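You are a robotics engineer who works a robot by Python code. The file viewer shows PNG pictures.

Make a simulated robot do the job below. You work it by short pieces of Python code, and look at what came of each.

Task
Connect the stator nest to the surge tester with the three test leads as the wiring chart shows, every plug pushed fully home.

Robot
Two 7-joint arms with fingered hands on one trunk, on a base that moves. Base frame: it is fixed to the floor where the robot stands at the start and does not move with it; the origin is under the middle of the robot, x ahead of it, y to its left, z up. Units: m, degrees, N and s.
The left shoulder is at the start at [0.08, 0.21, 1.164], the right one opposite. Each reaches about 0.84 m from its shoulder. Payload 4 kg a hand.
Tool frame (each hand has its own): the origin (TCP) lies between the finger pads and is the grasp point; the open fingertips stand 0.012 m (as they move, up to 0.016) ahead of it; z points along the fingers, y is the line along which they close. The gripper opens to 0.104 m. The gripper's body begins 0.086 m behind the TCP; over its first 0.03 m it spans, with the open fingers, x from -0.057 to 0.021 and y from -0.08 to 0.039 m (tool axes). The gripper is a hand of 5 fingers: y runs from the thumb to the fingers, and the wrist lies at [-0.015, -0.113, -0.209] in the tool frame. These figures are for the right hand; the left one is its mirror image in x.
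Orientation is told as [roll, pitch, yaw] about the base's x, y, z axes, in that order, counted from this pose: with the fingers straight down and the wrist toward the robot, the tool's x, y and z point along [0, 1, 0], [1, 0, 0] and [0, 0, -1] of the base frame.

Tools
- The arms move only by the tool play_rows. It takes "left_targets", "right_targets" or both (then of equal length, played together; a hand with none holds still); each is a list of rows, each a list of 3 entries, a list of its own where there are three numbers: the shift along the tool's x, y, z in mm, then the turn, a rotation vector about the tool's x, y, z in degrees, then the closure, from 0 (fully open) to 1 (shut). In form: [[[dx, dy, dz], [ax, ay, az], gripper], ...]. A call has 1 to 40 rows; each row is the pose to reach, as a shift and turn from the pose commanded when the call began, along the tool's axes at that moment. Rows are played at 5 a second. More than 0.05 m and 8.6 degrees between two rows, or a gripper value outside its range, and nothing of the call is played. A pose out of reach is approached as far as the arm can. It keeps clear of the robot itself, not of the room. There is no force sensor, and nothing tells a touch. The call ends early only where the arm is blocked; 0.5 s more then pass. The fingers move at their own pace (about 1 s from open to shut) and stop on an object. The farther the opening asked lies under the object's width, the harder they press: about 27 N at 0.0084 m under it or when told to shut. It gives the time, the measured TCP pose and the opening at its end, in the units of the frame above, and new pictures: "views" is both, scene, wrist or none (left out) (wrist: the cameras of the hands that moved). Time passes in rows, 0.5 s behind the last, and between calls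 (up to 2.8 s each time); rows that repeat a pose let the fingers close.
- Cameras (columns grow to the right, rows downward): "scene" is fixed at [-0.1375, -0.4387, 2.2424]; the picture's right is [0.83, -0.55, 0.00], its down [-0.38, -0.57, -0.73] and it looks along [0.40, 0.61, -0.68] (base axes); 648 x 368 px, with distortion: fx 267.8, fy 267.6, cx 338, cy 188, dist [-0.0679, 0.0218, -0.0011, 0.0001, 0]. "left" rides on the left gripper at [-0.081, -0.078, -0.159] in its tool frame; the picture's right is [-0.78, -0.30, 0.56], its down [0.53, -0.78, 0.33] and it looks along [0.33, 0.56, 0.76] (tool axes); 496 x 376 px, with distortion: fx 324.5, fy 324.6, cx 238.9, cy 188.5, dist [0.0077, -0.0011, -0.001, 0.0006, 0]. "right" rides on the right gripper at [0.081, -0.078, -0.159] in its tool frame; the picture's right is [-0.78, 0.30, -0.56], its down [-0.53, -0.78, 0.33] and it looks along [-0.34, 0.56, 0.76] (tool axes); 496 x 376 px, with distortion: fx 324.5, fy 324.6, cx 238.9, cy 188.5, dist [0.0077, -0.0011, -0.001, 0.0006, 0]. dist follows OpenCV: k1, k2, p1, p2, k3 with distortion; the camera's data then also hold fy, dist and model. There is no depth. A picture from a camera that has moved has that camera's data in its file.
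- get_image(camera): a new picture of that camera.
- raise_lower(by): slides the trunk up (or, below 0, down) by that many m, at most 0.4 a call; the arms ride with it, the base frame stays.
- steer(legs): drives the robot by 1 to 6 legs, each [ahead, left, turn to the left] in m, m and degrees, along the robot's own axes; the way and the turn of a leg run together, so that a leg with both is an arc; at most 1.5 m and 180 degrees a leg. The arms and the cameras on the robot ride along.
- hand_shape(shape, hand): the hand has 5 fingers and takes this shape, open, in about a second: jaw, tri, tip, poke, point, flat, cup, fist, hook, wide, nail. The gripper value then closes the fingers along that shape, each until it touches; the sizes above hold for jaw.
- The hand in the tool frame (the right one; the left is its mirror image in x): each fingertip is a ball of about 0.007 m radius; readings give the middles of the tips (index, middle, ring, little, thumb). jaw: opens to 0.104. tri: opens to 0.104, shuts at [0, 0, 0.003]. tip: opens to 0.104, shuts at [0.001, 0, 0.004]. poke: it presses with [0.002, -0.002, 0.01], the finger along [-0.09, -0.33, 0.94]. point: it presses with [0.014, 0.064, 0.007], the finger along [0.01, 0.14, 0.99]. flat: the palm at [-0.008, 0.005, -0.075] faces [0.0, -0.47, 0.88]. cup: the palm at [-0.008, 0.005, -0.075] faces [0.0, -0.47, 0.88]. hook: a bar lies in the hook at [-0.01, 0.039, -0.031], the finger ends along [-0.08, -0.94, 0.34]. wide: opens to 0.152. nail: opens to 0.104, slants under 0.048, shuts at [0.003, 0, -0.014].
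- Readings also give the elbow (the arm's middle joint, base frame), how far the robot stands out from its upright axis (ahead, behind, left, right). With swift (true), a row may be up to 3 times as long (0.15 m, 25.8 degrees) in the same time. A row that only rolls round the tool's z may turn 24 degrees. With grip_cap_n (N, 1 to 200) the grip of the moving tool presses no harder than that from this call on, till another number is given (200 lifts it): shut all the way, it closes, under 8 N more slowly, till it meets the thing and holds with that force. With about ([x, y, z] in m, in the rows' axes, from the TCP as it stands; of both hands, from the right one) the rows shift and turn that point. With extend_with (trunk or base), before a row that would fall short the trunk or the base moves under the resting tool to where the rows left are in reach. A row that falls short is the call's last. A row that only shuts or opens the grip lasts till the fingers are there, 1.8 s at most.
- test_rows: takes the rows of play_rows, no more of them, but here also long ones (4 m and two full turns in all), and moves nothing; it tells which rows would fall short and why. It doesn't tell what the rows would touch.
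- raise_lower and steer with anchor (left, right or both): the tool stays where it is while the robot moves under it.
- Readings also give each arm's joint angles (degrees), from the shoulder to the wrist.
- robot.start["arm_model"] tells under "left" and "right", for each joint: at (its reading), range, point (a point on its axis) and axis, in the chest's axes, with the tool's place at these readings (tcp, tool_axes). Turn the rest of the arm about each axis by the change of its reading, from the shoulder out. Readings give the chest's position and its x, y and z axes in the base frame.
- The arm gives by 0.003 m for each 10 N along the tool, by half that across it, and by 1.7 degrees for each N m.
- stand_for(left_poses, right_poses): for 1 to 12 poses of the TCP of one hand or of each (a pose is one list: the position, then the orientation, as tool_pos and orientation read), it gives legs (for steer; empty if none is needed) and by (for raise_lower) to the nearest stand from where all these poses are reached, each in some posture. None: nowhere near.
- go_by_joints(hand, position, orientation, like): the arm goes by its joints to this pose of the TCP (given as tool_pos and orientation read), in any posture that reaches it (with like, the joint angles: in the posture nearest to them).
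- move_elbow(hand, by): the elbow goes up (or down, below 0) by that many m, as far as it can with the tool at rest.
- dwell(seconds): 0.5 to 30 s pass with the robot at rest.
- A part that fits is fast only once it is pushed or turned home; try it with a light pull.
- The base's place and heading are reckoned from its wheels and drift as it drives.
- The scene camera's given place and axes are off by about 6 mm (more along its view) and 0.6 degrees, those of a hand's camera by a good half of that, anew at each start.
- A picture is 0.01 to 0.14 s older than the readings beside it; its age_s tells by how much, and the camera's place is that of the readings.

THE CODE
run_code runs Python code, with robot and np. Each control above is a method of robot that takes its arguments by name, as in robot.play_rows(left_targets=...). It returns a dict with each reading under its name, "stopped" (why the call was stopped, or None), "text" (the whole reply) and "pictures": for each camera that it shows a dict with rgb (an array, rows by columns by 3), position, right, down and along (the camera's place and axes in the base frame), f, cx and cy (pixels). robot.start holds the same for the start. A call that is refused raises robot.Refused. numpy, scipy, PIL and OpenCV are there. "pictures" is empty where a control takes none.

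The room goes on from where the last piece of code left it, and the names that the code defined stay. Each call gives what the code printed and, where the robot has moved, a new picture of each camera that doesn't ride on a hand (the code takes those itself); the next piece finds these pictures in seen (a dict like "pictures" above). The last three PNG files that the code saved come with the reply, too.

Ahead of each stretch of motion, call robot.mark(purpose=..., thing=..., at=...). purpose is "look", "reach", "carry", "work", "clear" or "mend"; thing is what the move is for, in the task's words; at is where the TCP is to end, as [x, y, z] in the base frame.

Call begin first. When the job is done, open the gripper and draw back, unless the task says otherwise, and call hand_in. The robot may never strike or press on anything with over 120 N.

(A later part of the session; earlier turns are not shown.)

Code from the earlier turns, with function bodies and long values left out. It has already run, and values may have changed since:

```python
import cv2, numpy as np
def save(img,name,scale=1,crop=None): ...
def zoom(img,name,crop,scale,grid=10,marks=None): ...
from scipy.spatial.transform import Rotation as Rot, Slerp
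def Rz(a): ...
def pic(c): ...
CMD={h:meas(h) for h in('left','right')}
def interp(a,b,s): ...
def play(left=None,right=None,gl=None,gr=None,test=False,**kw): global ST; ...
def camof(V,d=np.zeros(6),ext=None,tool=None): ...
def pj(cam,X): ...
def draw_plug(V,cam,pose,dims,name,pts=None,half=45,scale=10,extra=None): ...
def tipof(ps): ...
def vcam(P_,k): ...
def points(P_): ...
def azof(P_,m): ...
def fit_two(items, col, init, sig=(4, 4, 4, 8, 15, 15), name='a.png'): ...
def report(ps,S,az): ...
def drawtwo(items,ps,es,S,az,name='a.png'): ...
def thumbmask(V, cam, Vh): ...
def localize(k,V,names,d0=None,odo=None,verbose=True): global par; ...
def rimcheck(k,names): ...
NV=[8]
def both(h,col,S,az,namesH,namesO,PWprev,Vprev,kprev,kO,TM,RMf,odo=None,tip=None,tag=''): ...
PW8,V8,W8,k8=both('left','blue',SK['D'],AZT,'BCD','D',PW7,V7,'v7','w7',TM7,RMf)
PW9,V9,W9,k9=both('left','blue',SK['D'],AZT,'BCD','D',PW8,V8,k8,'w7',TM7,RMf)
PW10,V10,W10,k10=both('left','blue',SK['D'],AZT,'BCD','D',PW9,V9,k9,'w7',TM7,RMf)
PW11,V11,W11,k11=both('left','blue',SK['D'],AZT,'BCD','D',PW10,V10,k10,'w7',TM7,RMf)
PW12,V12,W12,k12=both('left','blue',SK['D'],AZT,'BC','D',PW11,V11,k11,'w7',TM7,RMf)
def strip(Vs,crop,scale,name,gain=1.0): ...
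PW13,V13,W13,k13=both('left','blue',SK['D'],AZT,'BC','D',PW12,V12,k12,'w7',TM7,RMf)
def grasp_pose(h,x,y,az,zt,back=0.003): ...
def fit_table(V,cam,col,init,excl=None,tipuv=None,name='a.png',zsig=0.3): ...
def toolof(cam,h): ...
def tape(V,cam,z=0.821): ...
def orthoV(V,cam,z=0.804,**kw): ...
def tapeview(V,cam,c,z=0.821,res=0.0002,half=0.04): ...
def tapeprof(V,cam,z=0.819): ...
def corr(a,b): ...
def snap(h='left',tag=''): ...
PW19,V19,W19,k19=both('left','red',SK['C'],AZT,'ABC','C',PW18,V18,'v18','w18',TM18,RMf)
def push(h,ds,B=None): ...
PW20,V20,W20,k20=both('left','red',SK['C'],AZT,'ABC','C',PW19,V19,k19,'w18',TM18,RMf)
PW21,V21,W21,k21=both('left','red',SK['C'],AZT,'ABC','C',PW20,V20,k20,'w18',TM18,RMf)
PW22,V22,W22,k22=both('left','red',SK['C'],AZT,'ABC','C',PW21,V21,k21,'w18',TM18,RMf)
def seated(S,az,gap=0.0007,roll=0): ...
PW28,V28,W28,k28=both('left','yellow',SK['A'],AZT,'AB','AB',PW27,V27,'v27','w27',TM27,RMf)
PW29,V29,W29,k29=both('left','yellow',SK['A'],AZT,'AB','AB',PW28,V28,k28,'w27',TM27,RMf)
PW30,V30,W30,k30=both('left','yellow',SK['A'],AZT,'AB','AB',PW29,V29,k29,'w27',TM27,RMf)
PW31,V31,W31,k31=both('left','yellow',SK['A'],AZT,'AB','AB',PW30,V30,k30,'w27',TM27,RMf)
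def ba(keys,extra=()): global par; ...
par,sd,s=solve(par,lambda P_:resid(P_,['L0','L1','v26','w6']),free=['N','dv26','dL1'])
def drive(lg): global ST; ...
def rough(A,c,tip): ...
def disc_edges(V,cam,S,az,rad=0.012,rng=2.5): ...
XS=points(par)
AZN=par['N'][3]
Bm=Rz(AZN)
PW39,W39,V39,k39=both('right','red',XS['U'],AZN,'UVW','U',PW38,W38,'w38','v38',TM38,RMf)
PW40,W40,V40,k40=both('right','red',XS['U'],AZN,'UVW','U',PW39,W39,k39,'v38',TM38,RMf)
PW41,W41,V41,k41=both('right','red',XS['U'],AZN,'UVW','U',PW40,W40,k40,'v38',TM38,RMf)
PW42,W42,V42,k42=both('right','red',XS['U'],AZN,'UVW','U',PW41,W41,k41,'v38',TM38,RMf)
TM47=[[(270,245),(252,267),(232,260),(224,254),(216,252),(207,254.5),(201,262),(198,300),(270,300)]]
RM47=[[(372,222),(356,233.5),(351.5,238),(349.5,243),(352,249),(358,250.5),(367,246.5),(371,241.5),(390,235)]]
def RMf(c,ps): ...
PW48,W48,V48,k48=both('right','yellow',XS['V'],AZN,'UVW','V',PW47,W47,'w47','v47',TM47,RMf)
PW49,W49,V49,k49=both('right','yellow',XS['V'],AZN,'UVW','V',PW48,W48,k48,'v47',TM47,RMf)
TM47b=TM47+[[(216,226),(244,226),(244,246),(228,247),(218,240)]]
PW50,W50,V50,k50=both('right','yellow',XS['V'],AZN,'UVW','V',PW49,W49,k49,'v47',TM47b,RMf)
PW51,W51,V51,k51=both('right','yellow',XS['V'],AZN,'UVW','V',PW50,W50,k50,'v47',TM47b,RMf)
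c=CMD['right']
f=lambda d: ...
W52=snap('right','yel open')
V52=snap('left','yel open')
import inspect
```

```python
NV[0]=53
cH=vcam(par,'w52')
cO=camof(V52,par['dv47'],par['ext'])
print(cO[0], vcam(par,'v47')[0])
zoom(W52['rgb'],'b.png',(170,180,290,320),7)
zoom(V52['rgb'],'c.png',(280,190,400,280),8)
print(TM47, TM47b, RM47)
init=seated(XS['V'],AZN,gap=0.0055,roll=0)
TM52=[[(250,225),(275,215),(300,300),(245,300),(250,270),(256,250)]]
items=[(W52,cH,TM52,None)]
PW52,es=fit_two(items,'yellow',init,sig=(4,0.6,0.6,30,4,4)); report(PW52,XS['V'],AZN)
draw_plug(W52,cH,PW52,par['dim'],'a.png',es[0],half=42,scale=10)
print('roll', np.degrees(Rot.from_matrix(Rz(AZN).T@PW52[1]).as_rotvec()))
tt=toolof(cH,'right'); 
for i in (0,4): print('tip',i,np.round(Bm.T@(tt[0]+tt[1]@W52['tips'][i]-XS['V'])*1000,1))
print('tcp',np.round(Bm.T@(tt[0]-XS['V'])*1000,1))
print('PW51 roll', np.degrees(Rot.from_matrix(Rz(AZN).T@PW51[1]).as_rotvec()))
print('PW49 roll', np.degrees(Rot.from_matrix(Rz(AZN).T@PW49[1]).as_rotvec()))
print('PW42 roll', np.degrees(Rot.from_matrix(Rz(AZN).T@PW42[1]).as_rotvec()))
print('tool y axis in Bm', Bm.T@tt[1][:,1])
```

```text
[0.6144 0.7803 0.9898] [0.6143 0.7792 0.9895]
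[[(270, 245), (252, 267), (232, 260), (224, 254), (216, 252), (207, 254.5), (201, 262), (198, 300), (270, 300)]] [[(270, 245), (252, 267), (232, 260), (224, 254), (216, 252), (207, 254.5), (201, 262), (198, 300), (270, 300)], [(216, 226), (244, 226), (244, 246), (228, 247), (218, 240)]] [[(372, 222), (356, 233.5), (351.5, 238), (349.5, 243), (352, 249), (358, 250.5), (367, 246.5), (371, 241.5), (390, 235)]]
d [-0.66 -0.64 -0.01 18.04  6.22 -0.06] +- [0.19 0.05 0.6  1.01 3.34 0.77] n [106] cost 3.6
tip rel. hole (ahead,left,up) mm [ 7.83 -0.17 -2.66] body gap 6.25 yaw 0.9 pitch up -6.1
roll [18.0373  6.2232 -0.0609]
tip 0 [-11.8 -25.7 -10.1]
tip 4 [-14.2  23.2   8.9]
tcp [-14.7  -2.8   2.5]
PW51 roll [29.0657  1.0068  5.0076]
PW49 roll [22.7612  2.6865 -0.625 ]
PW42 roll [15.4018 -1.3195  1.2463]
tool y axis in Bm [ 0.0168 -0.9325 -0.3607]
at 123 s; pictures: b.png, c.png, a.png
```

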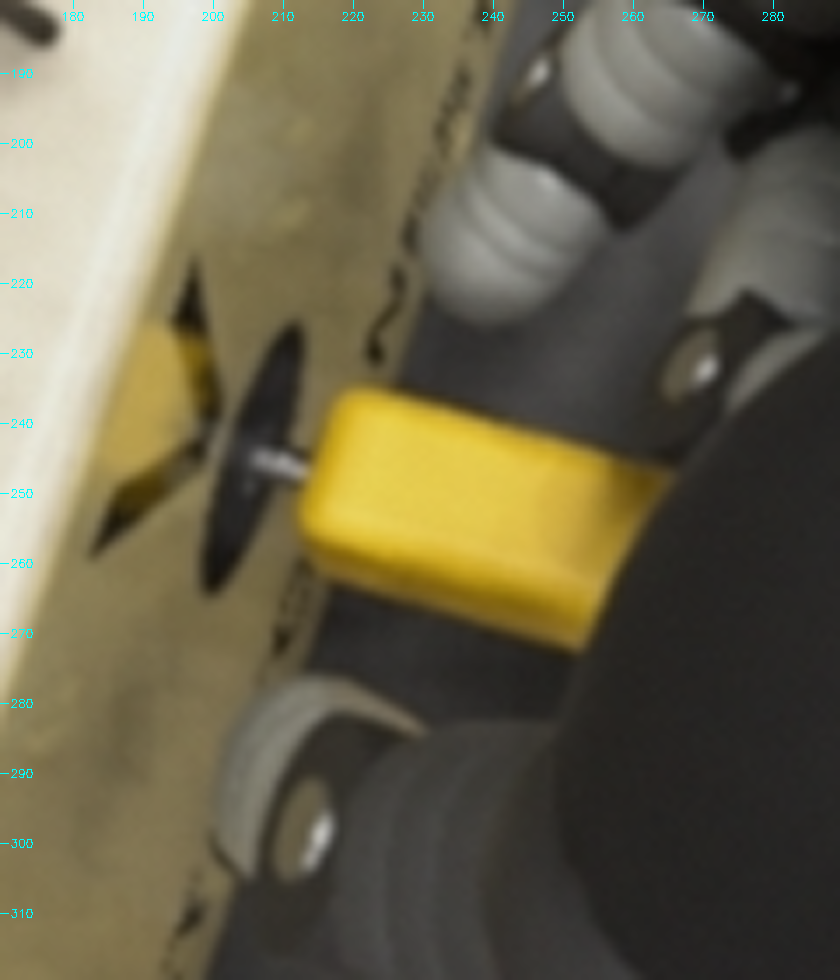

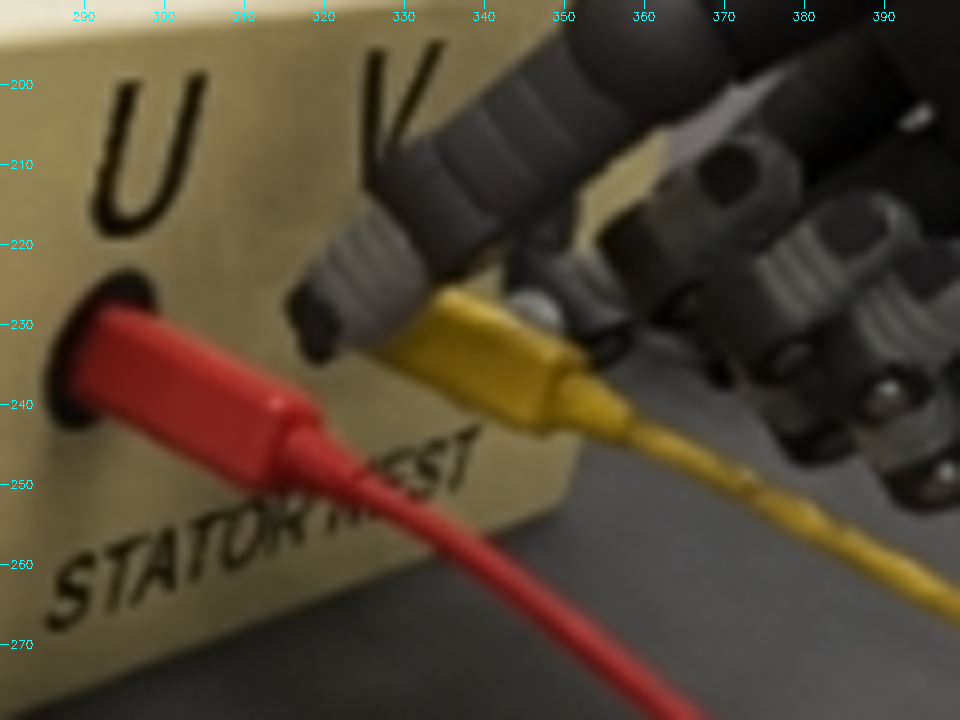

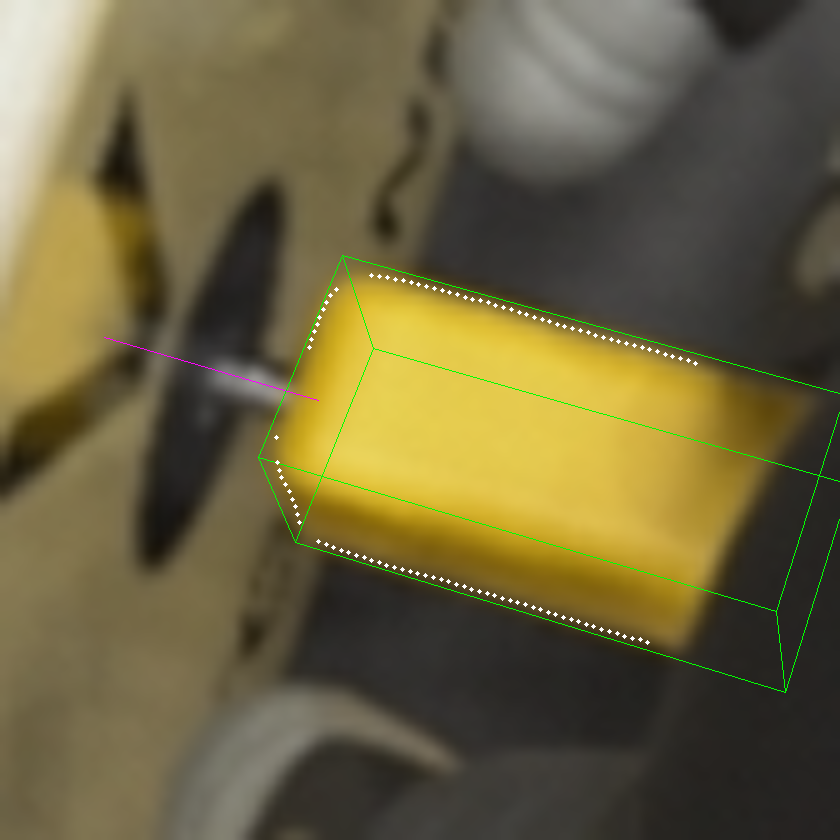

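```python
RM52=[[(310,215),(345,200),(338,222),(334,226),(327,232),(319,238),(312,232)]]
items=[(W52,cH,TM52,None),(V52,cO,RM52,None)]
PW52,es=fit_two(items,'yellow',init,sig=(4,1,1,30,6,6)); report(PW52,XS['V'],AZN); drawtwo(items,PW52,es,XS['V'],AZN)
print('roll', np.degrees(Rot.from_matrix(Rz(AZN).T@PW52[1]).as_rotvec()))
def tipsrel(PW,V,k,h):
    tt=toolof(vcam(par,k),h)
    return [np.round(PW[1].T@(tt[0]+tt[1]@V['tips'][i]-PW[0])*1000,1) for i in (0,4)], np.round(PW[1].T@tt[1][:,1],2)
for nm,PW,V,k,h in [('D9',PW9,V9,k9,'left'),('D12',PW12,V12,k12,'left'),('C19',PW19,V19,k19,'left'),('C22',PW22,V22,k22,'left'),('A28',PW28,V28,k28,'left'),('A31',PW31,V31,k31,'left'),('U39',PW39,W39,k39,'right'),('U40',PW40,W40,k40,'right'),('U41',PW41,W41,k41,'right'),('U42',PW42,W42,k42,'right'),('V48',PW48,W48,k48,'right'),('V49',PW49,W49,k49,'right'),('V50',PW50,W50,k50,'right'),('V51',PW51,W51,k51,'right'),('V52',PW52,W52,'w52','right')]:
    print(nm,tipsrel(PW,V,k,h), 'tool tips',np.round(V['tips'][[0,4]]*1000,1).tolist())
```

```text
d [-0.58 -0.61  0.34 16.36 -1.84  1.42] +- [0.13 0.05 0.19 0.76 1.32 0.5 ] n [108, 45] cost 10.1
tip rel. hole (ahead,left,up) mm [ 8.05 -0.02  1.88] body gap 6.09 yaw 1.1 pitch up 2.0
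roll [16.3634 -1.839   1.419 ]
D9 ([array([-4.8, 13.4,  2.4]), array([ -3. , -10.4,   3.5])], array([-0.05,  1.  , -0.01])) tool tips [[-1.1, 11.2, 3.0], [-2.0, -12.7, 2.5]]
D12 ([array([-1.6, 12.9,  1.5]), array([-2.2, -9.3,  2.2])], array([-0.11,  0.99, -0.07])) tool tips [[-1.1, 11.2, 3.0], [1.8, -10.8, 2.3]]
C19 ([array([-10.4,  11.4,   4.6]), array([ -9.9, -10.8,   5.3])], array([-0.08,  1.  , -0.02])) tool tips [[-0.4, 11.2, 1.8], [0.6, -11.0, 0.9]]
C22 ([array([-7.4, 12.5,  3.8]), array([ -8.9, -10.9,   5.7])], array([-0.08,  1.  , -0.06])) tool tips [[-1.4, 12.1, 3.0], [1.0, -11.2, 0.7]]
A28 ([array([-4.9, 12.1,  2.7]), array([ -4.2, -11.8,   2.8])], array([-0.02,  1.  ,  0.09])) tool tips [[-1.6, 9.2, 4.7], [-3.1, -14.6, 2.9]]
A31 ([array([-2.2, 11.5,  4.5]), array([ -2.9, -10.3,   1.1])], array([-0.05,  0.99,  0.14])) tool tips [[-1.3, 9.1, 4.0], [0.5, -12.9, 3.2]]
U39 ([array([ -2.8, -10. ,   3.7]), array([-3. , 11.1,  4.7])], array([-0.08, -1.  , -0.02])) tool tips [[0.9, 10.4, 3.2], [-0.3, -10.6, 1.6]]
U40 ([array([ -2.3, -10. ,   3.7]), array([-2.3, 11.1,  4.8])], array([-0.09, -1.  , -0.02])) tool tips [[0.9, 10.4, 3.2], [-0.3, -10.6, 1.6]]
U41 ([array([  1.9, -10.9,   2.9]), array([-1.9, 11.6,  4.3])], array([-0.1 , -0.99, -0.11])) tool tips [[1.1, 11.5, 3.8], [-4.3, -10.5, 0.9]]
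U42 ([array([  0.5, -12.2,   4.2]), array([-1.3, 10. ,  5.8])], array([-0.11, -0.99, -0.09])) tool tips [[2.5, 12.5, 2.7], [-1.1, -9.5, 0.6]]
V48 ([array([ -0.7, -10.8,   2.4]), array([-0.7, 12. ,  1.8])], array([ 0.02, -0.99,  0.1 ])) tool tips [[1.1, 8.6, 4.4], [2.3, -14.2, 3.2]]
V49 ([array([ 2.1, -8.4,  2.9]), array([-0.8, 12. ,  1.3])], array([ 0.03, -1.  ,  0.03])) tool tips [[1.8, 7.2, 3.9], [-0.5, -13.3, 3.3]]
V50 ([array([ 6. , -6.5,  4.9]), array([ 1.1, 11.3,  1.6])], array([-0.07, -0.99,  0.1 ])) tool tips [[1.5, 5.9, 4.1], [-4.3, -11.7, 1.6]]
V51 ([array([ 7.7, -6.4,  4.7]), array([ 0.2, 11. , -0. ])], array([-0.08, -0.99,  0.14])) tool tips [[1.5, 5.9, 4.1], [-7.1, -11.3, 0.8]]
V52 ([array([  8.8, -27.4,  -3.6]), array([ 8.1, 24.9,  0.8])], array([-0.01, -1.  , -0.08])) tool tips [[0.1, 25.9, 4.2], [-1.1, -26.6, 3.3]]
at 123 s; pictures: a.png
```

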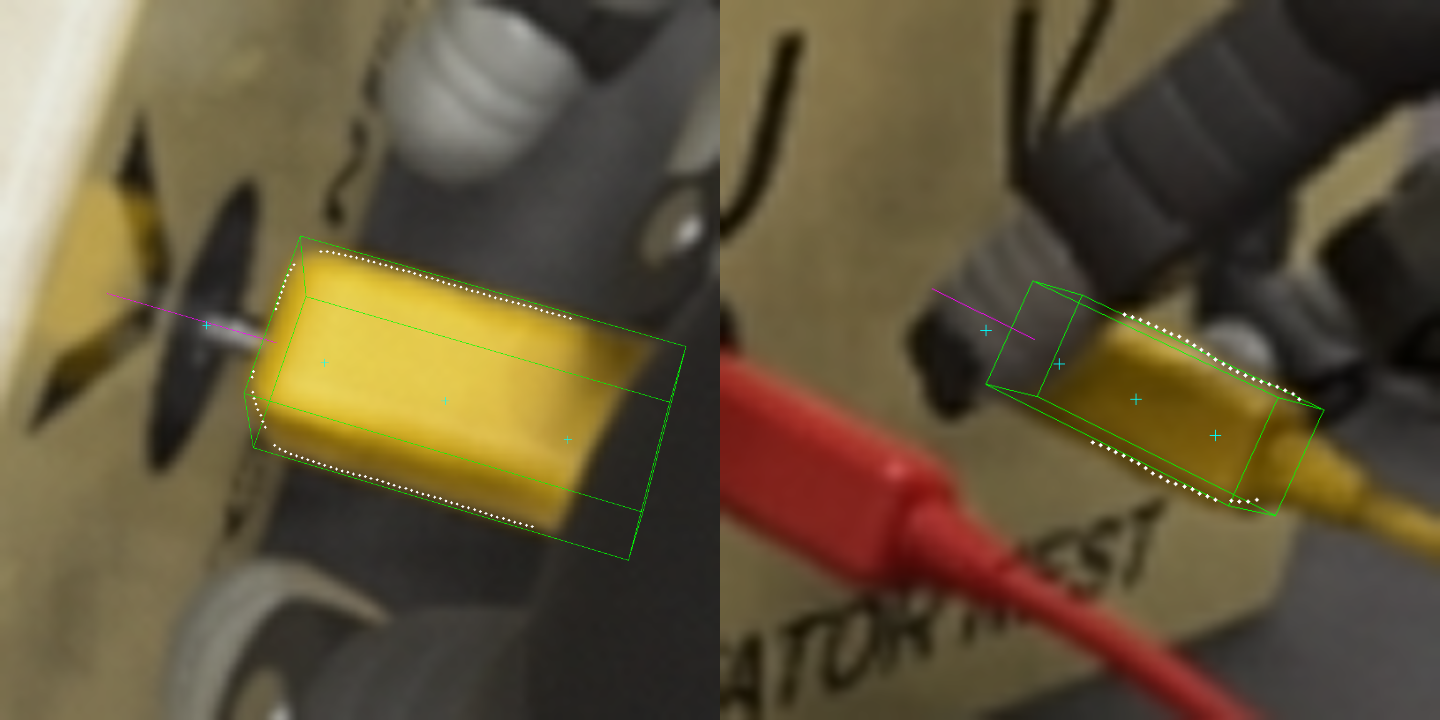

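```python
c=CMD['right']; n=Bm@[1,0,0]
dR=Rot.from_rotvec(n*np.radians(-3)).as_matrix()
tt=toolof(cH,'right'); midw=tt[0]+tt[1]@W52['tips'][[0,4]].mean(0)
want=PW52[0]+PW52[1]@np.array([-7,0,2.3])/1000
# rotate about the pinch middle, then shift
mid_cmd=c[0]+c[1]@W52['tips'][[0,4]].mean(0)
p=mid_cmd+(want-midw)+dR@(c[0]-mid_cmd); g=(p,dR@c[1]); print(np.round(Bm.T@(p-c[0])*1000,1))
robot.mark(purpose='mend',thing='yellow test lead plug at socket V',at=[float(v) for v in p])
rows=[interp(c,g,0.5),g,g,g,g,g]
play(right=rows,gr=[0.66,0.68,0.78,1,1,1])
W53=snap('right'); V53=snap('left')
cH=localize('w53',W53,'UVW'); cO=camof(V53,par['dv47'],par['ext'])
save(np.hstack([cv2.resize(W53['rgb'][180:320,170:310],None,fx=5,fy=5,interpolation=cv2.INTER_CUBIC),cv2.resize(V53['rgb'][170:310,270:410],None,fx=5,fy=5,interpolation=cv2.INTER_CUBIC)]),'b.png')
print(np.round(W53['tips'][[0,4]]*1000,1))
```

```text
[-15.6   0.    3.4]
right pos [0.8165 0.4589 0.8671] err mm [-1.9 -0.6  1.5] deg [0.08 0.16 0.08] gap 0.009 
  q [18.9, 53.7, -48.9, 64.9, 7.0, -86.4, 129.0] elbow [0.4445, 0.3236, 0.9753] tips [0.0013, 0.0102, 0.004] [0.0008, -0.0106, 0.0021]
w53 [ 0.74 -0.85 -0.33  0.01 -0.06 -0.07] {'U': 26, 'V': 41, 'W': 42}
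[[  1.3  10.2   4. ]
 [  0.8 -10.6   2.1]]
at 126 s; pictures: scene, b.png
```

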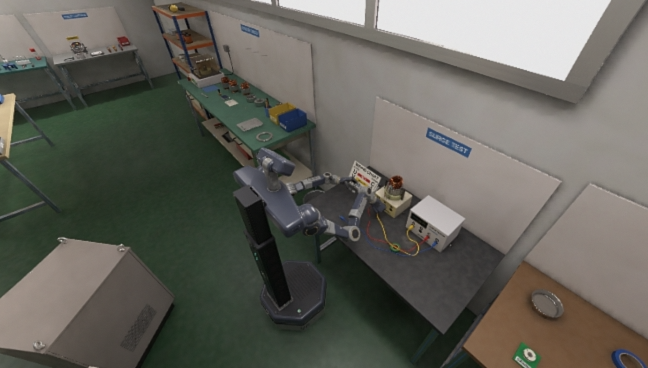

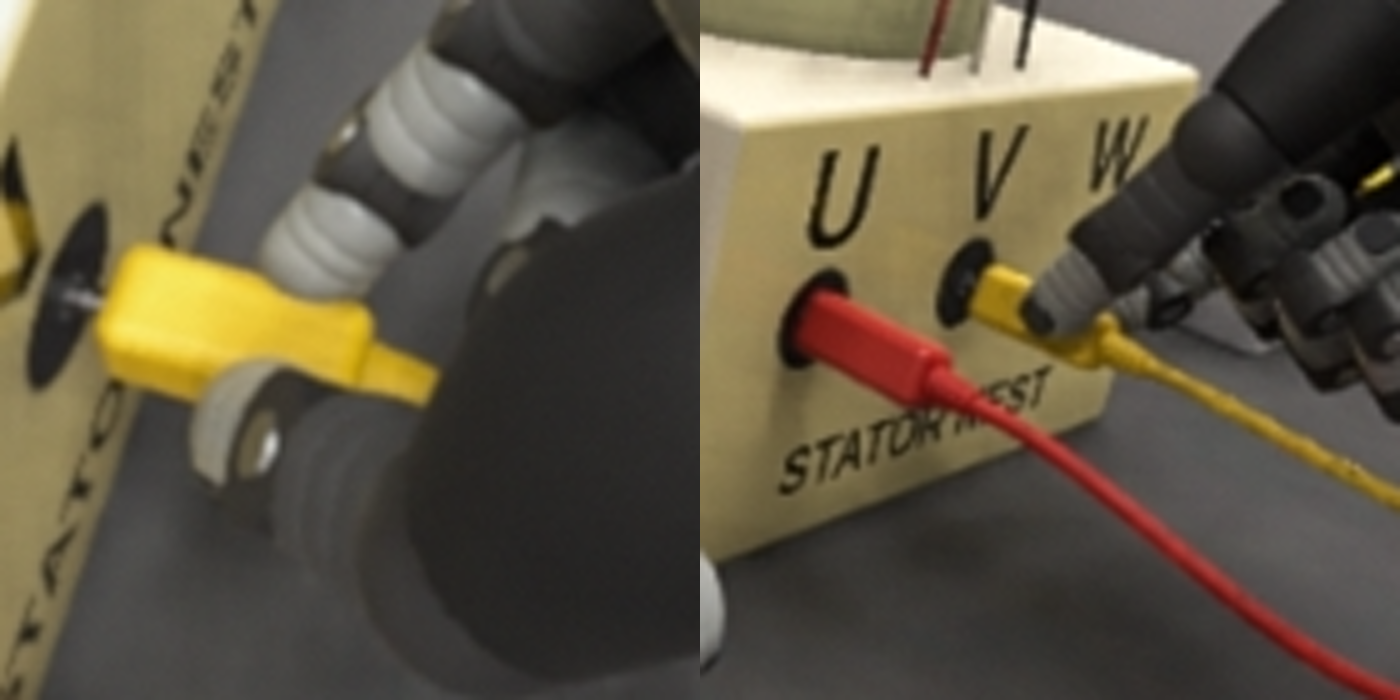

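```python
TM53=[[(270,245),(252,267),(240,260),(230,254),(224,251),(216,252.5),(209,258),(205,266),(203,300),(270,300)],[(218,220),(250,220),(246,240),(236,242),(226,238),(219,233)]]
RM53=[[(356,212),(340,222),(334.5,228),(333.5,233),(336,238),(341,239.5),(347,236.5),(353,230),(375,215)]]
cO=localize('v53',V53,'V',par['dv47'])
items=[(W53,cH,TM53,None),(V53,cO,RM53,None)]
PW53,es=fit_two(items,'yellow',PW52); report(PW53,XS['V'],AZN); drawtwo(items,PW53,es,XS['V'],AZN)
print('roll', np.degrees(Rot.from_matrix(Rz(AZN).T@PW53[1]).as_rotvec()))
print(tipsrel(PW53,W53,'w53','right'))
NV[0]=54
```

```text
v53 [-0.09  0.05 -0.41  0.03  0.01  0.  ] {'V': 34}
d [ 0.15 -0.53 -0.49  1.91  0.64  1.51] +- [0.13 0.16 0.2  1.34 0.94 1.07] n [73, 34] cost 7.2
tip rel. hole (ahead,left,up) mm [8.2  0.46 1.18] body gap 5.93 yaw 2.8 pitch up 1.8
roll [18.2381 -1.3912  3.0426]
([array([-5.9, -9.6,  4.4]), array([-6.5, 11.3,  5.7])], array([-0.04, -1.  , -0.  ]))
at 126 s; pictures: a.png
```

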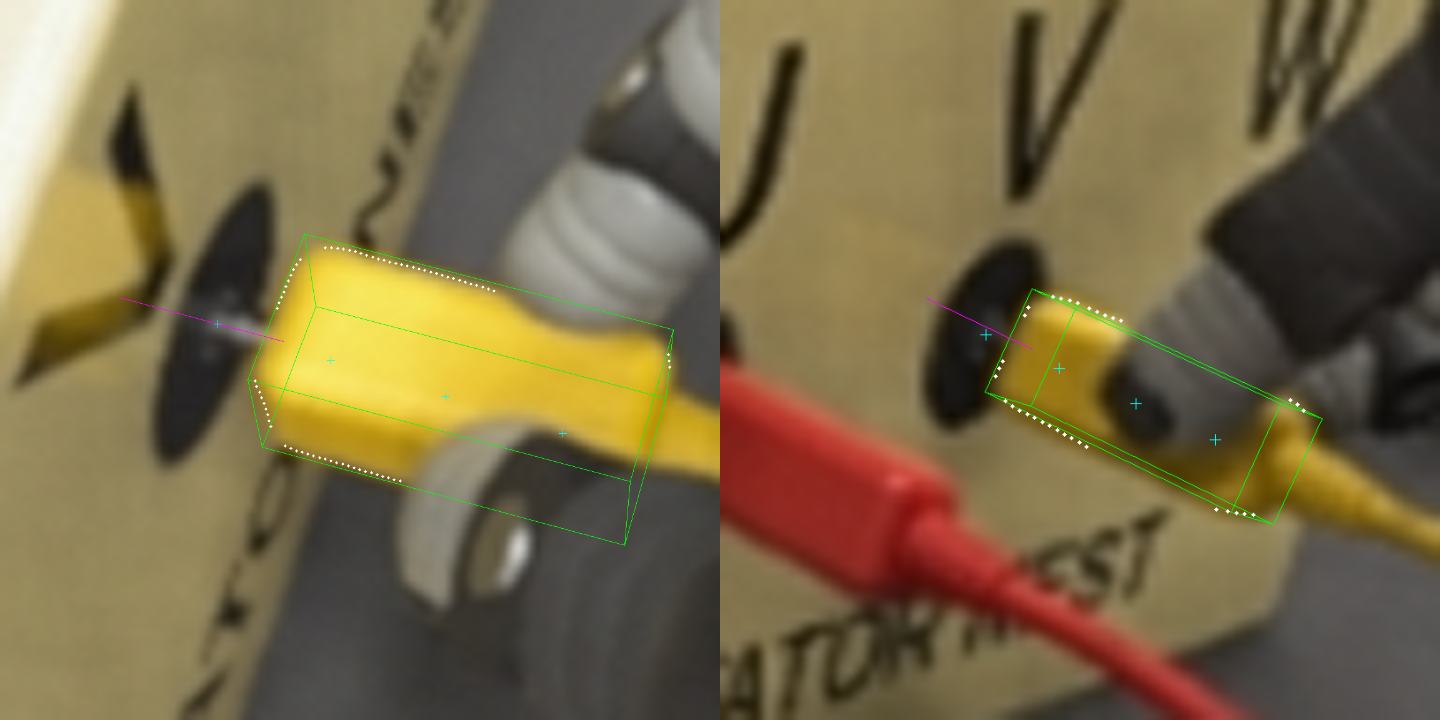

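```python
robot.mark(purpose='work',thing='yellow test lead plug into socket V',at=[float(v) for v in CMD['right'][0]+Bm@[0.011,0.0015,0]])
push('right',[(2,0.7,0),(4.2,1.1,0),(6.5,1.3,0),(8.8,1.4,0),(11,1.5,0)])
ref53=pj(cO,PW53[0])[0]
def RMf(c,ps): return [(np.array(RM53[0])+pj(c,ps[0])[0]-ref53).tolist()]
PW54,W54,V54,k54=both('right','yellow',XS['V'],AZN,'UVW','V',PW53,W53,'w53','v53',TM53,RMf)
print(tipsrel(PW54,W54,k54,'right'),np.round(W54['tips'][[0,4]]*1000,1))
```

```text
right pos [0.8204 0.4582 0.8659] err mm [-8.7 -4.2  0.3] deg [-0.06  0.42 -0.43] gap 0.0088 
  q [17.6, 54.8, -48.4, 62.1, 7.4, -85.8, 128.9] elbow [0.4448, 0.3296, 0.9831] tips [0.0013, 0.0102, 0.004] [-0.0014, -0.0095, 0.0022]
v54 [ 0.59 -0.46 -0.09 -0.02 -0.07  0.05] {'U': 26, 'V': 41, 'W': 42}
w54 [ 0.21 -0.06  0.43 -0.03 -0.01  0.01] {'V': 34}
d [-2.18 -0.29  0.11 -0.86  0.33  1.85] +- [0.12 0.21 0.18 1.39 0.9  1.24] n [63, 32] cost 5.5
tip rel. hole (ahead,left,up) mm [8.79 0.78 0.88] body gap 5.32 yaw 4.4 pitch up 1.7
in hand [1.7683 0.7584 9.3963] tip [26.3396 -1.3834 25.6935]
([array([-4. , -9.2,  4.1]), array([-5.9, 10.6,  4.4])], array([-0.07, -1.  , -0.02])) [[ 1.3 10.2  4. ]
 [-1.4 -9.5  2.2]]
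at 127 s; pictures: scene, a.png
```

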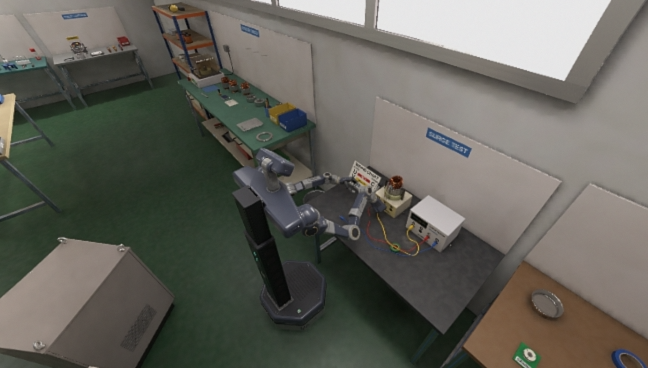

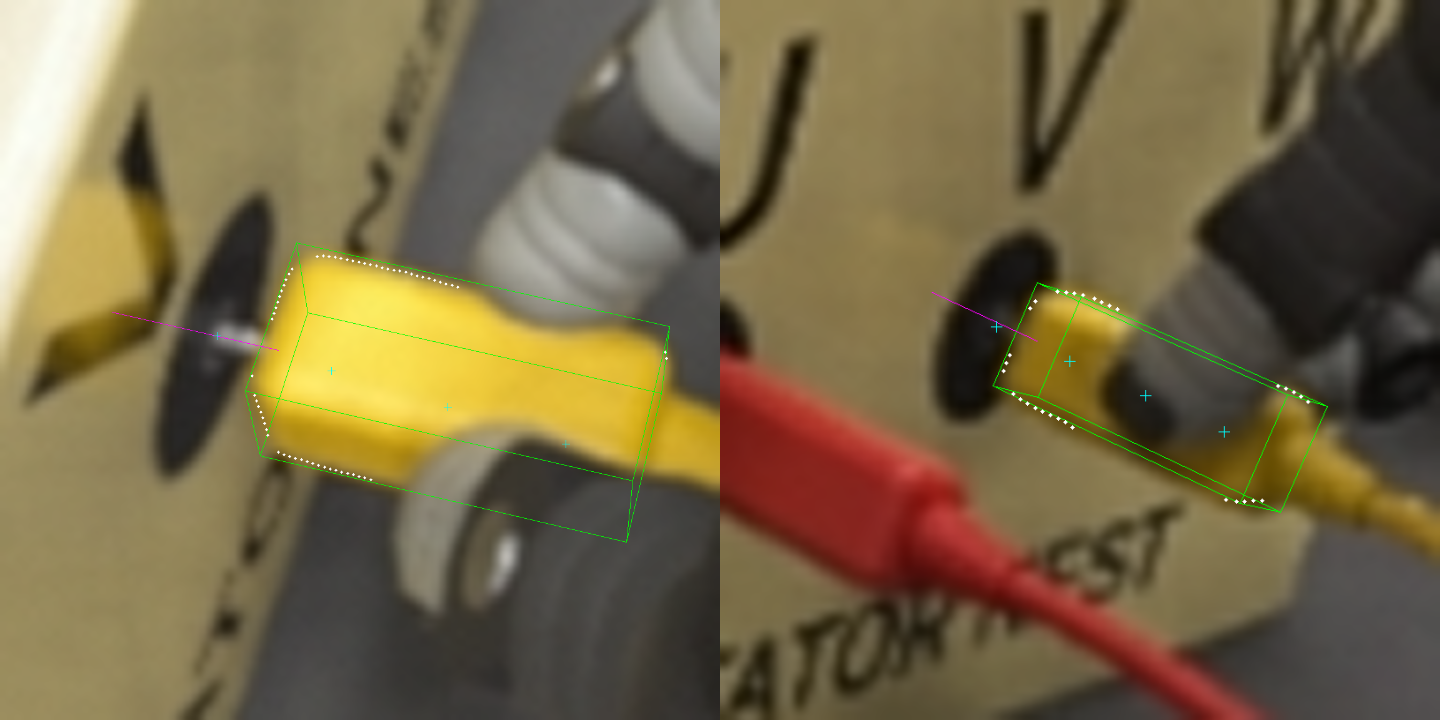

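```python
def hist(nm,PW,V,S,az,h):
    Rr=Rz(az); d=Rr.T@PW[1][:,0]; t=Rr.T@(tipof(PW)-S)*1000; gap=par['dim'][3]*d[0]-t[0]
    err=Rr.T@(V['tm'][0]-V['cmd'][0])*1000; dr=Rr.T@np.degrees(Rot.from_matrix(V['tm'][1]@V['cmd'][1].T).as_rotvec())
    print(nm,'gap %.2f'%gap,'tip',np.round(t[1:],1),'yaw %.1f pitch %.1f'%(np.degrees(np.arctan2(d[1],d[0])),np.degrees(np.arcsin(d[2]))),'cmd',np.round(Rr.T@(V['cmd'][0]-S)*1000,1),'meas',np.round(Rr.T@(V['tm'][0]-S)*1000,1),'err',np.round(err,1),'rot',np.round(dr,2))
Xp=points(par); print({k:np.round(v,4) for k,v in Xp.items()}, {m:azof(par,m) for m in Xp})
for nm,PW,V,m in [('D8',PW8,V8,'D'),('D9',PW9,V9,'D'),('D10',PW10,V10,'D'),('D11',PW11,V11,'D'),('D12',PW12,V12,'D'),('D13',PW13,V13,'D'),('C19',PW19,V19,'C'),('C20',PW20,V20,'C'),('C21',PW21,V21,'C'),('C22',PW22,V22,'C'),('A28',PW28,V28,'A'),('A29',PW29,V29,'A'),('A30',PW30,V30,'A'),('A31',PW31,V31,'A'),('U39',PW39,W39,'U'),('U40',PW40,W40,'U'),('U41',PW41,W41,'U'),('U42',PW42,W42,'U'),('V48',PW48,W48,'V'),('V49',PW49,W49,'V'),('V50',PW50,W50,'V'),('V51',PW51,W51,'V'),('V52',PW52,W52,'V'),('V53',PW53,W53,'V'),('V54',PW54,W54,'V')]:
    hist(nm,PW,V,Xp[m],azof(par,m),V['h'])
```

```text
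{'D': array([0.9034, 0.0381, 0.8596]), 'C': array([0.8956, 0.0975, 0.8596]), 'B': array([0.8878, 0.157 , 0.8596]), 'A': array([0.88  , 0.2164, 0.8596]), 'tbl': array([0.8753, 0.2661, 0.8019]), 'tbr': array([ 0.9112, -0.0103,  0.8019]), 'dbr': array([0.8919, 0.1272, 0.9116]), 'dtr': array([0.8919, 0.1272, 0.9668]), 'dbl': array([0.876 , 0.249 , 0.9116]), 'dtl': array([0.876 , 0.249 , 0.9668]), 'W': array([0.8554, 0.4046, 0.8597]), 'V': array([0.8475, 0.4641, 0.8597]), 'U': array([0.8397, 0.5235, 0.8597])} {'D': np.float64(7.469506583169179), 'C': np.float64(7.469506583169179), 'B': np.float64(7.469506583169179), 'A': np.float64(7.469506583169179), 'tbl': np.float64(7.50681080798216), 'tbr': np.float64(7.50681080798216), 'dbr': np.float64(7.50681080798216), 'dtr': np.float64(7.50681080798216), 'dbl': np.float64(7.50681080798216), 'dtl': np.float64(7.50681080798216), 'W': np.float64(7.50681080798216), 'V': np.float64(7.50681080798216), 'U': np.float64(7.50681080798216)}
D8 gap 12.09 tip [0.2 0.9] yaw 0.8 pitch 0.9 cmd [-30.2   0.9   4.1] meas [-31.    2.6   3.3] err [-0.7  1.7 -0.9] rot [-0.15  0.15 -0.14]
D9 gap 7.21 tip [-0.6  0.7] yaw 2.5 pitch 3.1 cmd [-23.7   0.4   3.4] meas [-26.    1.2   1.9] err [-2.3  0.8 -1.6] rot [-0.16  0.12 -0.25]
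D10 gap 1.59 tip [-0.6  0.8] yaw -1.3 pitch 2.1 cmd [-11.2   1.3   4.3] meas [-17.1   1.9   2.8] err [-5.9  0.6 -1.5] rot [-0.26  0.45 -0.08]
D11 gap -2.66 tip [-0.9  2.4] yaw -0.2 pitch 2.4 cmd [-6.2  0.9  4.6] meas [-13.8   1.6   4.4] err [-7.6  0.7 -0.2] rot [-0.18  0.53 -0.06]
D12 gap -2.73 tip [-0.7  1.6] yaw -0.8 pitch 2.1 cmd [-4.   0.9  4. ] meas [-11.    1.9   4. ] err [-7.  1.  0.] rot [-0.26  0.49 -0.04]
D13 gap -2.64 tip [-0.8  1.9] yaw -0.2 pitch 2.5 cmd [-13.5   0.9   3.6] meas [-14.3   1.3   4.1] err [-0.8  0.4  0.5] rot [ 0.03 -0.08 -0.03]
C19 gap 12.66 tip [-1.   1.6] yaw -0.5 pitch 0.8 cmd [-35.    0.9   7.9] meas [-34.9   1.5   6.1] err [ 0.1  0.6 -1.7] rot [-0.08  0.04  0.16]
C20 gap 6.81 tip [-1.1  1.1] yaw -1.1 pitch 1.9 cmd [-27.    1.2   6.8] meas [-28.4   1.1   5. ] err [-1.4 -0.2 -1.8] rot [-0.02 -0.01  0.11]
C21 gap -2.42 tip [-0.8  1.4] yaw -0.6 pitch 1.0 cmd [-10.5   0.8   7.1] meas [-17.9   0.8   6.3] err [-7.4 -0.1 -0.8] rot [-0.    0.39  0.13]
C22 gap -2.29 tip [-0.8  1.3] yaw 0.1 pitch 1.4 cmd [-19.5   0.8   6.8] meas [-18.4   1.1   6.2] err [ 1.1  0.2 -0.6] rot [-0.01 -0.17  0.17]
A28 gap 12.43 tip [-0.5  0.3] yaw 0.6 pitch 0.7 cmd [-32.4   2.9   4.7] meas [-33.    3.6   3.6] err [-0.6  0.6 -1.1] rot [-0.15  0.11 -0.1 ]
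A29 gap 6.82 tip [-0.7  0.3] yaw 1.7 pitch 0.7 cmd [-24.4   2.6   4.7] meas [-25.6   3.    3.3] err [-1.2  0.3 -1.4] rot [-0.17  0.11 -0.18]
A30 gap -2.33 tip [-1.4  0.9] yaw -2.2 pitch 1.5 cmd [-6.4  3.1  4.8] meas [-13.3   3.9   4.4] err [-6.9  0.8 -0.4] rot [-0.11  0.47 -0.05]
A31 gap -2.25 tip [-1.4  1. ] yaw -0.8 pitch 2.2 cmd [-15.4   2.5   4.8] meas [-13.7   3.7   3.9] err [ 1.7  1.1 -0.9] rot [-0.05 -0.02 -0.09]
U39 gap 16.79 tip [-0.7 -0.4] yaw -0.3 pitch -0.5 cmd [-35.8   0.6   5. ] meas [-37.2  -1.6   5.4] err [-1.4 -2.2  0.5] rot [-0.34 -0.02 -0.3 ]
U40 gap 10.42 tip [0.4 0.8] yaw 0.3 pitch -0.6 cmd [-26.8   1.3   5.7] meas [-30.5  -1.2   6.6] err [-3.6 -2.5  1. ] rot [-0.33  0.17 -0.32]
U41 gap 0.71 tip [ 0.1 -0. ] yaw 1.0 pitch -0.6 cmd [-8.8  1.3  5. ] meas [-16.7  -1.5   6.6] err [-7.9 -2.8  1.6] rot [ 0.    0.42 -0.1 ]
U42 gap 0.78 tip [0.2 1.3] yaw 1.1 pitch 1.5 cmd [-18.1   1.3   5. ] meas [-18.4  -1.6   6.3] err [-0.3 -2.8  1.4] rot [ 0.02 -0.13  0.15]
V48 gap 16.15 tip [0.1 0.1] yaw 0.3 pitch -1.1 cmd [-34.4  -1.5   3.4] meas [-36.4  -3.4   3.6] err [-1.9 -1.9  0.2] rot [-0.11  0.22 -0.01]
V49 gap 10.74 tip [-0.  -1.2] yaw -0.1 pitch -2.7 cmd [-25.9  -1.6   3.5] meas [-28.8  -2.5   3.8] err [-2.9 -0.9  0.3] rot [-0.17  0.26  0.07]
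V50 gap 5.63 tip [ 0.9 -1.5] yaw 5.3 pitch -0.8 cmd [-9.9 -1.6  2.5] meas [-18.6  -4.4   5. ] err [-8.6 -2.8  2.6] rot [-0.02  0.45 -0.19]
V51 gap 5.49 tip [ 1.  -0.4] yaw 5.0 pitch 0.3 cmd [-6.4  1.   2.5] meas [-15.5  -3.1   4.5] err [-9.1 -4.1  2. ] rot [-0.    0.5  -0.63]
V52 gap 6.09 tip [-0.   1.9] yaw 1.1 pitch 2.0 cmd [-13.9  -0.8   2.5] meas [-15.   -2.1   2.5] err [-1.  -1.3  0. ] rot [-0.05 -0.19 -0.01]
V53 gap 5.93 tip [0.5 1.2] yaw 2.8 pitch 1.8 cmd [-29.5  -0.8   5.9] meas [-30.8  -1.9   7.2] err [-1.3 -1.2  1.3] rot [0.05 0.11 0.07]
V54 gap 5.32 tip [0.8 0.9] yaw 4.4 pitch 1.7 cmd [-18.5   0.7   5.9] meas [-27.9  -2.4   6.8] err [-9.4 -3.1  0.9] rot [ 0.05  0.56 -0.33]
at 127 s; pictures: none, as the robot has not moved
```

```python
c=CMD['right']; S=XS['V']
def turnabout(c,S,yaw,d):
    R=Rz(yaw); return S+R@(c[0]-S)+Bm@np.array(d)/1000, R@c[1]
Sc=S+Bm@[0.009,0,0]   # the commanded pose runs 9 mm ahead of the loaded hand
rows=[turnabout(c,Sc,-1.7,(0,0,0)),turnabout(c,Sc,-3.4,(0.5,0,0)),turnabout(c,Sc,-5,(1.2,0,0)),turnabout(c,Sc,-5,(2.5,0,0))]
print(np.round(Bm.T@(rows[-1][0]-c[0])*1000,1))
robot.mark(purpose='work',thing='yellow test lead plug into socket V',at=[float(v) for v in rows[-1][0]])
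play(right=rows,gr=1.0)
PW55,W55,V55,k55=both('right','yellow',XS['V'],AZN,'UVW','V',PW54,W54,k54,'v53',TM53,RMf)
print(tipsrel(PW55,W55,k55,'right'),np.round(W55['tips'][[0,4]]*1000,1)); hist('V55',PW55,W55,S,AZN,'right')
```

```text
[2.7 2.4 0. ]
right pos [0.8244 0.4608 0.8683] err mm [-7.  -4.3  2.7] deg [-0.42  0.31 -0.16] gap 0.0087 
  q [14.7, 56.2, -47.6, 58.9, 5.6, -87.6, 133.9] elbow [0.4574, 0.3403, 0.9857] tips [0.0013, 0.0102, 0.004] [-0.0018, -0.0099, 0.0017]
v55 [ 0.12 -0.35 -0.87  0.   -0.03 -0.02] {'U': 21, 'V': 23, 'W': 42}
w55 [-0.27 -0.36  0.14 -0.01  0.   -0.02] {'V': 19}
d [-0.23 -0.14 -0.59 -1.83  0.3   2.05] +- [0.12 0.21 0.23 1.41 1.05 1.22] n [61, 29] cost 5.8
tip rel. hole (ahead,left,up) mm [13.27  0.6   1.12] body gap 0.87 yaw 1.5 pitch up 2.1
in hand [1.2645 0.9251 9.7663] tip [25.6526 -2.2655 26.1668]
([array([-4.2, -9.1,  4.4]), array([-5.8, 11.3,  5.5])], array([-0.11, -0.99, -0.05])) [[ 1.3 10.2  4. ]
 [-1.8 -9.9  1.7]]
V55 gap 0.87 tip [0.6 1.1] yaw 1.5 pitch 2.1 cmd [-15.8   3.1   5.9] meas [-22.9  -0.7   8.2] err [-7.1 -3.8  2.3] rot [-0.34  0.37 -0.17]
at 128 s; pictures: scene, a.png
```

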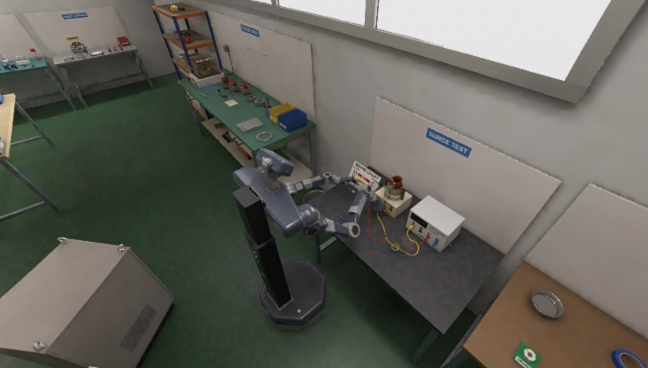

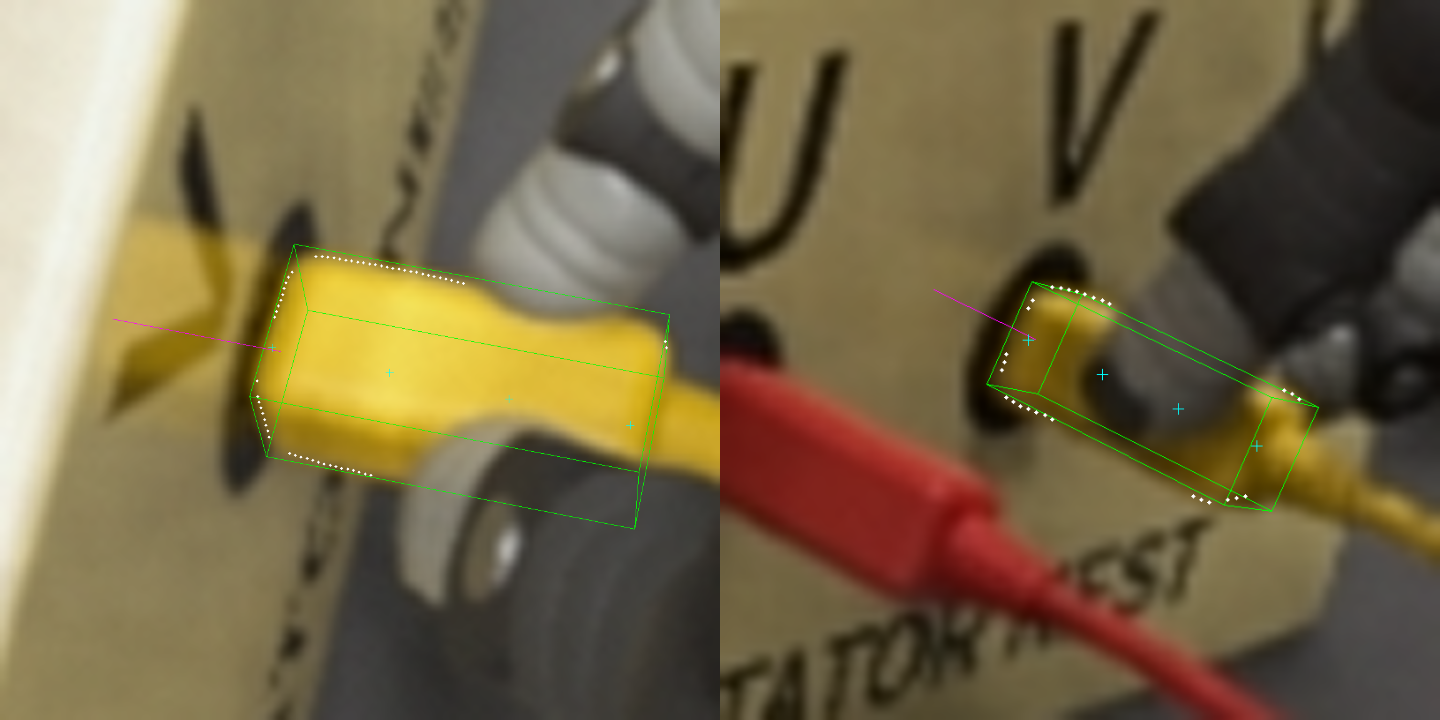

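```python
robot.mark(purpose='work',thing='yellow test lead plug in socket V: press home and light pull',at=[float(v) for v in CMD['right'][0]+Bm@[-0.0075,-0.001,0]])
push('right',[(2,0,0),(2,0,0),(-1.5,-0.4,0),(-5,-0.8,0),(-7.5,-1,0)])
PW56,W56,V56,k56=both('right','yellow',XS['V'],AZN,'UVW','V',PW55,W55,k55,'v53',TM53,RMf)
print(tipsrel(PW56,W56,k56,'right'),np.round(W56['tips'][[0,4]]*1000,1)); hist('V56',PW56,W56,S,AZN,'right')
```

```text
right pos [0.8228 0.46   0.867 ] err mm [-1.3 -3.1  1.4] deg [ 0.   -0.05 -0.09] gap 0.0087 
  q [15.9, 55.8, -49.0, 60.7, 6.3, -87.9, 134.7] elbow [0.4533, 0.337, 0.9845] tips [0.0013, 0.0102, 0.004] [-0.0002, -0.0106, 0.0019]
v56 [ 0.44 -0.42  0.49 -0.02 -0.03 -0.03] {'U': 24, 'V': 23, 'W': 42}
w56 [ 0.81  0.3   0.31 -0.01 -0.02  0.06] {'V': 19}
d [ 1.45  0.21  0.68  0.47  1.58 -1.92] +- [0.12 0.18 0.24 1.35 1.   1.11] n [67, 29] cost 5.3
tip rel. hole (ahead,left,up) mm [13.35  0.37  0.85] body gap 0.81 yaw 0.2 pitch up 0.5
in hand [ 2.8077  0.5333 10.0025] tip [26.8355 -1.6357 27.0875]
([array([-5.4, -9.5,  3.6]), array([-6.3, 11.4,  5.3])], array([-0.07, -1.  , -0.04])) [[  1.3  10.2   4. ]
 [ -0.2 -10.6   1.9]]
V56 gap 0.81 tip [0.4 0.9] yaw 0.2 pitch 0.5 cmd [-23.3   2.1   5.9] meas [-24.7  -0.2   6.6] err [-1.3 -2.4  0.7] rot [ 0.08 -0.05 -0.06]
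at 130 s; pictures: scene, a.png
```

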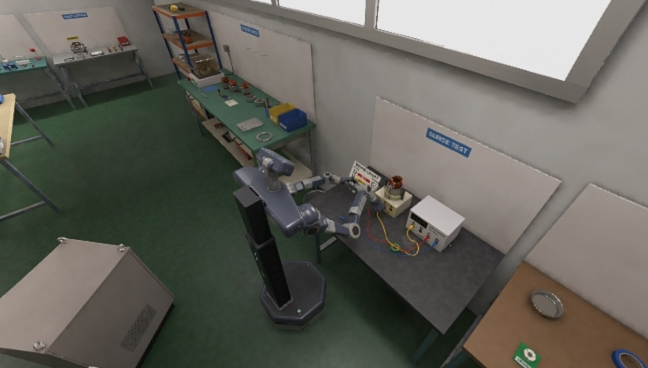

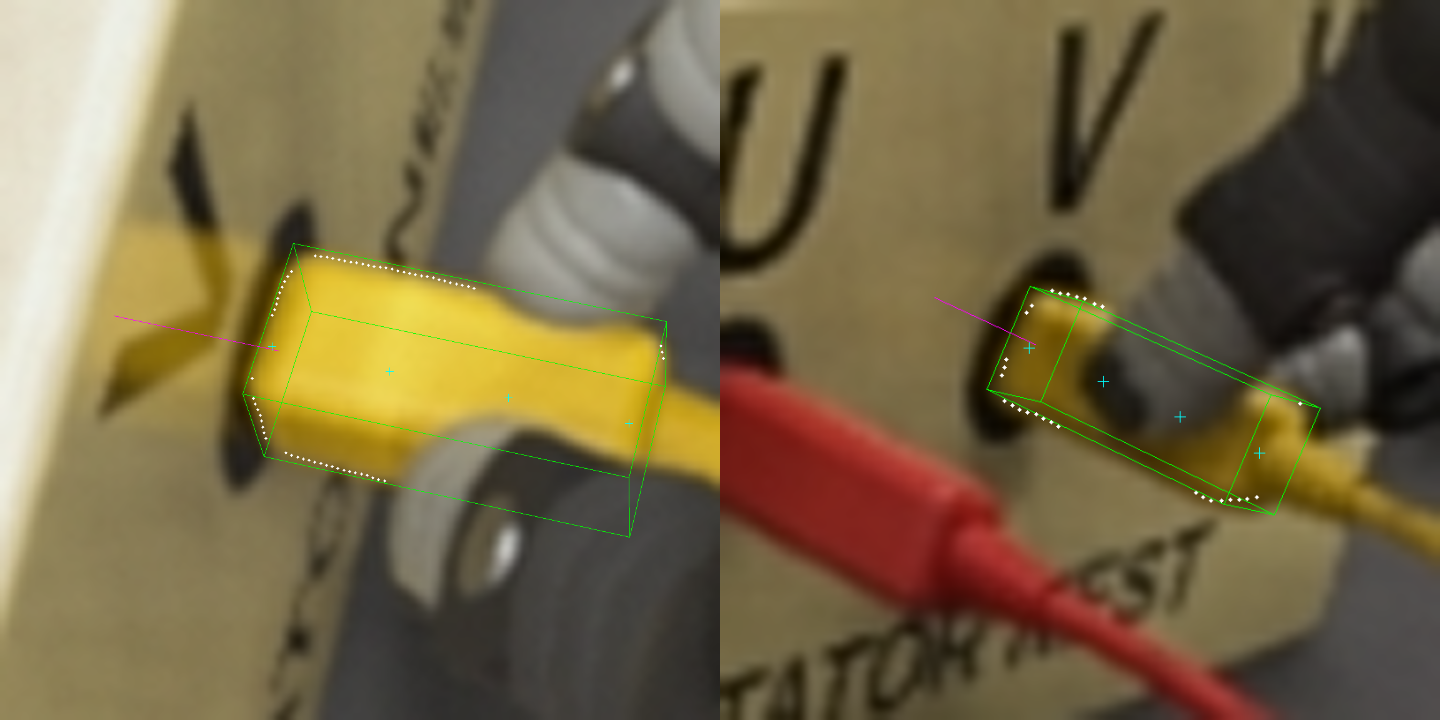

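```python
push('right',[(-2.2,-0.3,0)])
PW57,W57,V57,k57=both('right','yellow',XS['V'],AZN,'UVW','V',PW56,W56,k56,'v53',TM53,RMf)
print(tipsrel(PW57,W57,k57,'right'),np.round(W57['tips'][[0,4]]*1000,1)); hist('V57',PW57,W57,S,AZN,'right')
sc=pic('scene'); zoom(sc['rgb'],'b.png',(320,170,460,280),8)
```

```text
right pos [0.8222 0.4606 0.8669] err mm [ 0.2 -1.9  1.3] deg [ 0.01 -0.14 -0.02] gap 0.0087 
  q [16.1, 55.4, -49.1, 61.2, 6.2, -87.9, 134.7] elbow [0.4501, 0.336, 0.9849] tips [0.0013, 0.0102, 0.004] [0.0011, -0.011, 0.002]
v57 [ 0.34 -0.28 -0.08 -0.04 -0.04  0.02] {'U': 25, 'V': 22, 'W': 42}
w57 [ 0.8   0.31  0.32 -0.01 -0.02  0.05] {'V': 17}
d [ 0.73  0.09  0.14  1.4  -1.35 -0.42] +- [0.12 0.16 0.21 1.32 0.89 1.02] n [73, 32] cost 5.8
tip rel. hole (ahead,left,up) mm [13.26  0.33  1.32] body gap 0.89 yaw -0.5 pitch up 1.7
in hand [ 3.4721  0.389  10.3054] tip [27.9114 -1.5831 26.821 ]
([array([-6. , -9.5,  3.9]), array([-5.8, 11.7,  5.7])], array([-0.07, -1.  , -0.02])) [[  1.3  10.2   4. ]
 [  1.1 -11.    2. ]]
V57 gap 0.89 tip [0.3 1.3] yaw -0.5 pitch 1.7 cmd [-25.5   1.8   5.9] meas [-25.4  -0.1   6.8] err [ 0.1 -2.   0.9] rot [ 0.04 -0.11 -0.  ]
at 130 s; pictures: scene, a.png, b.png
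```

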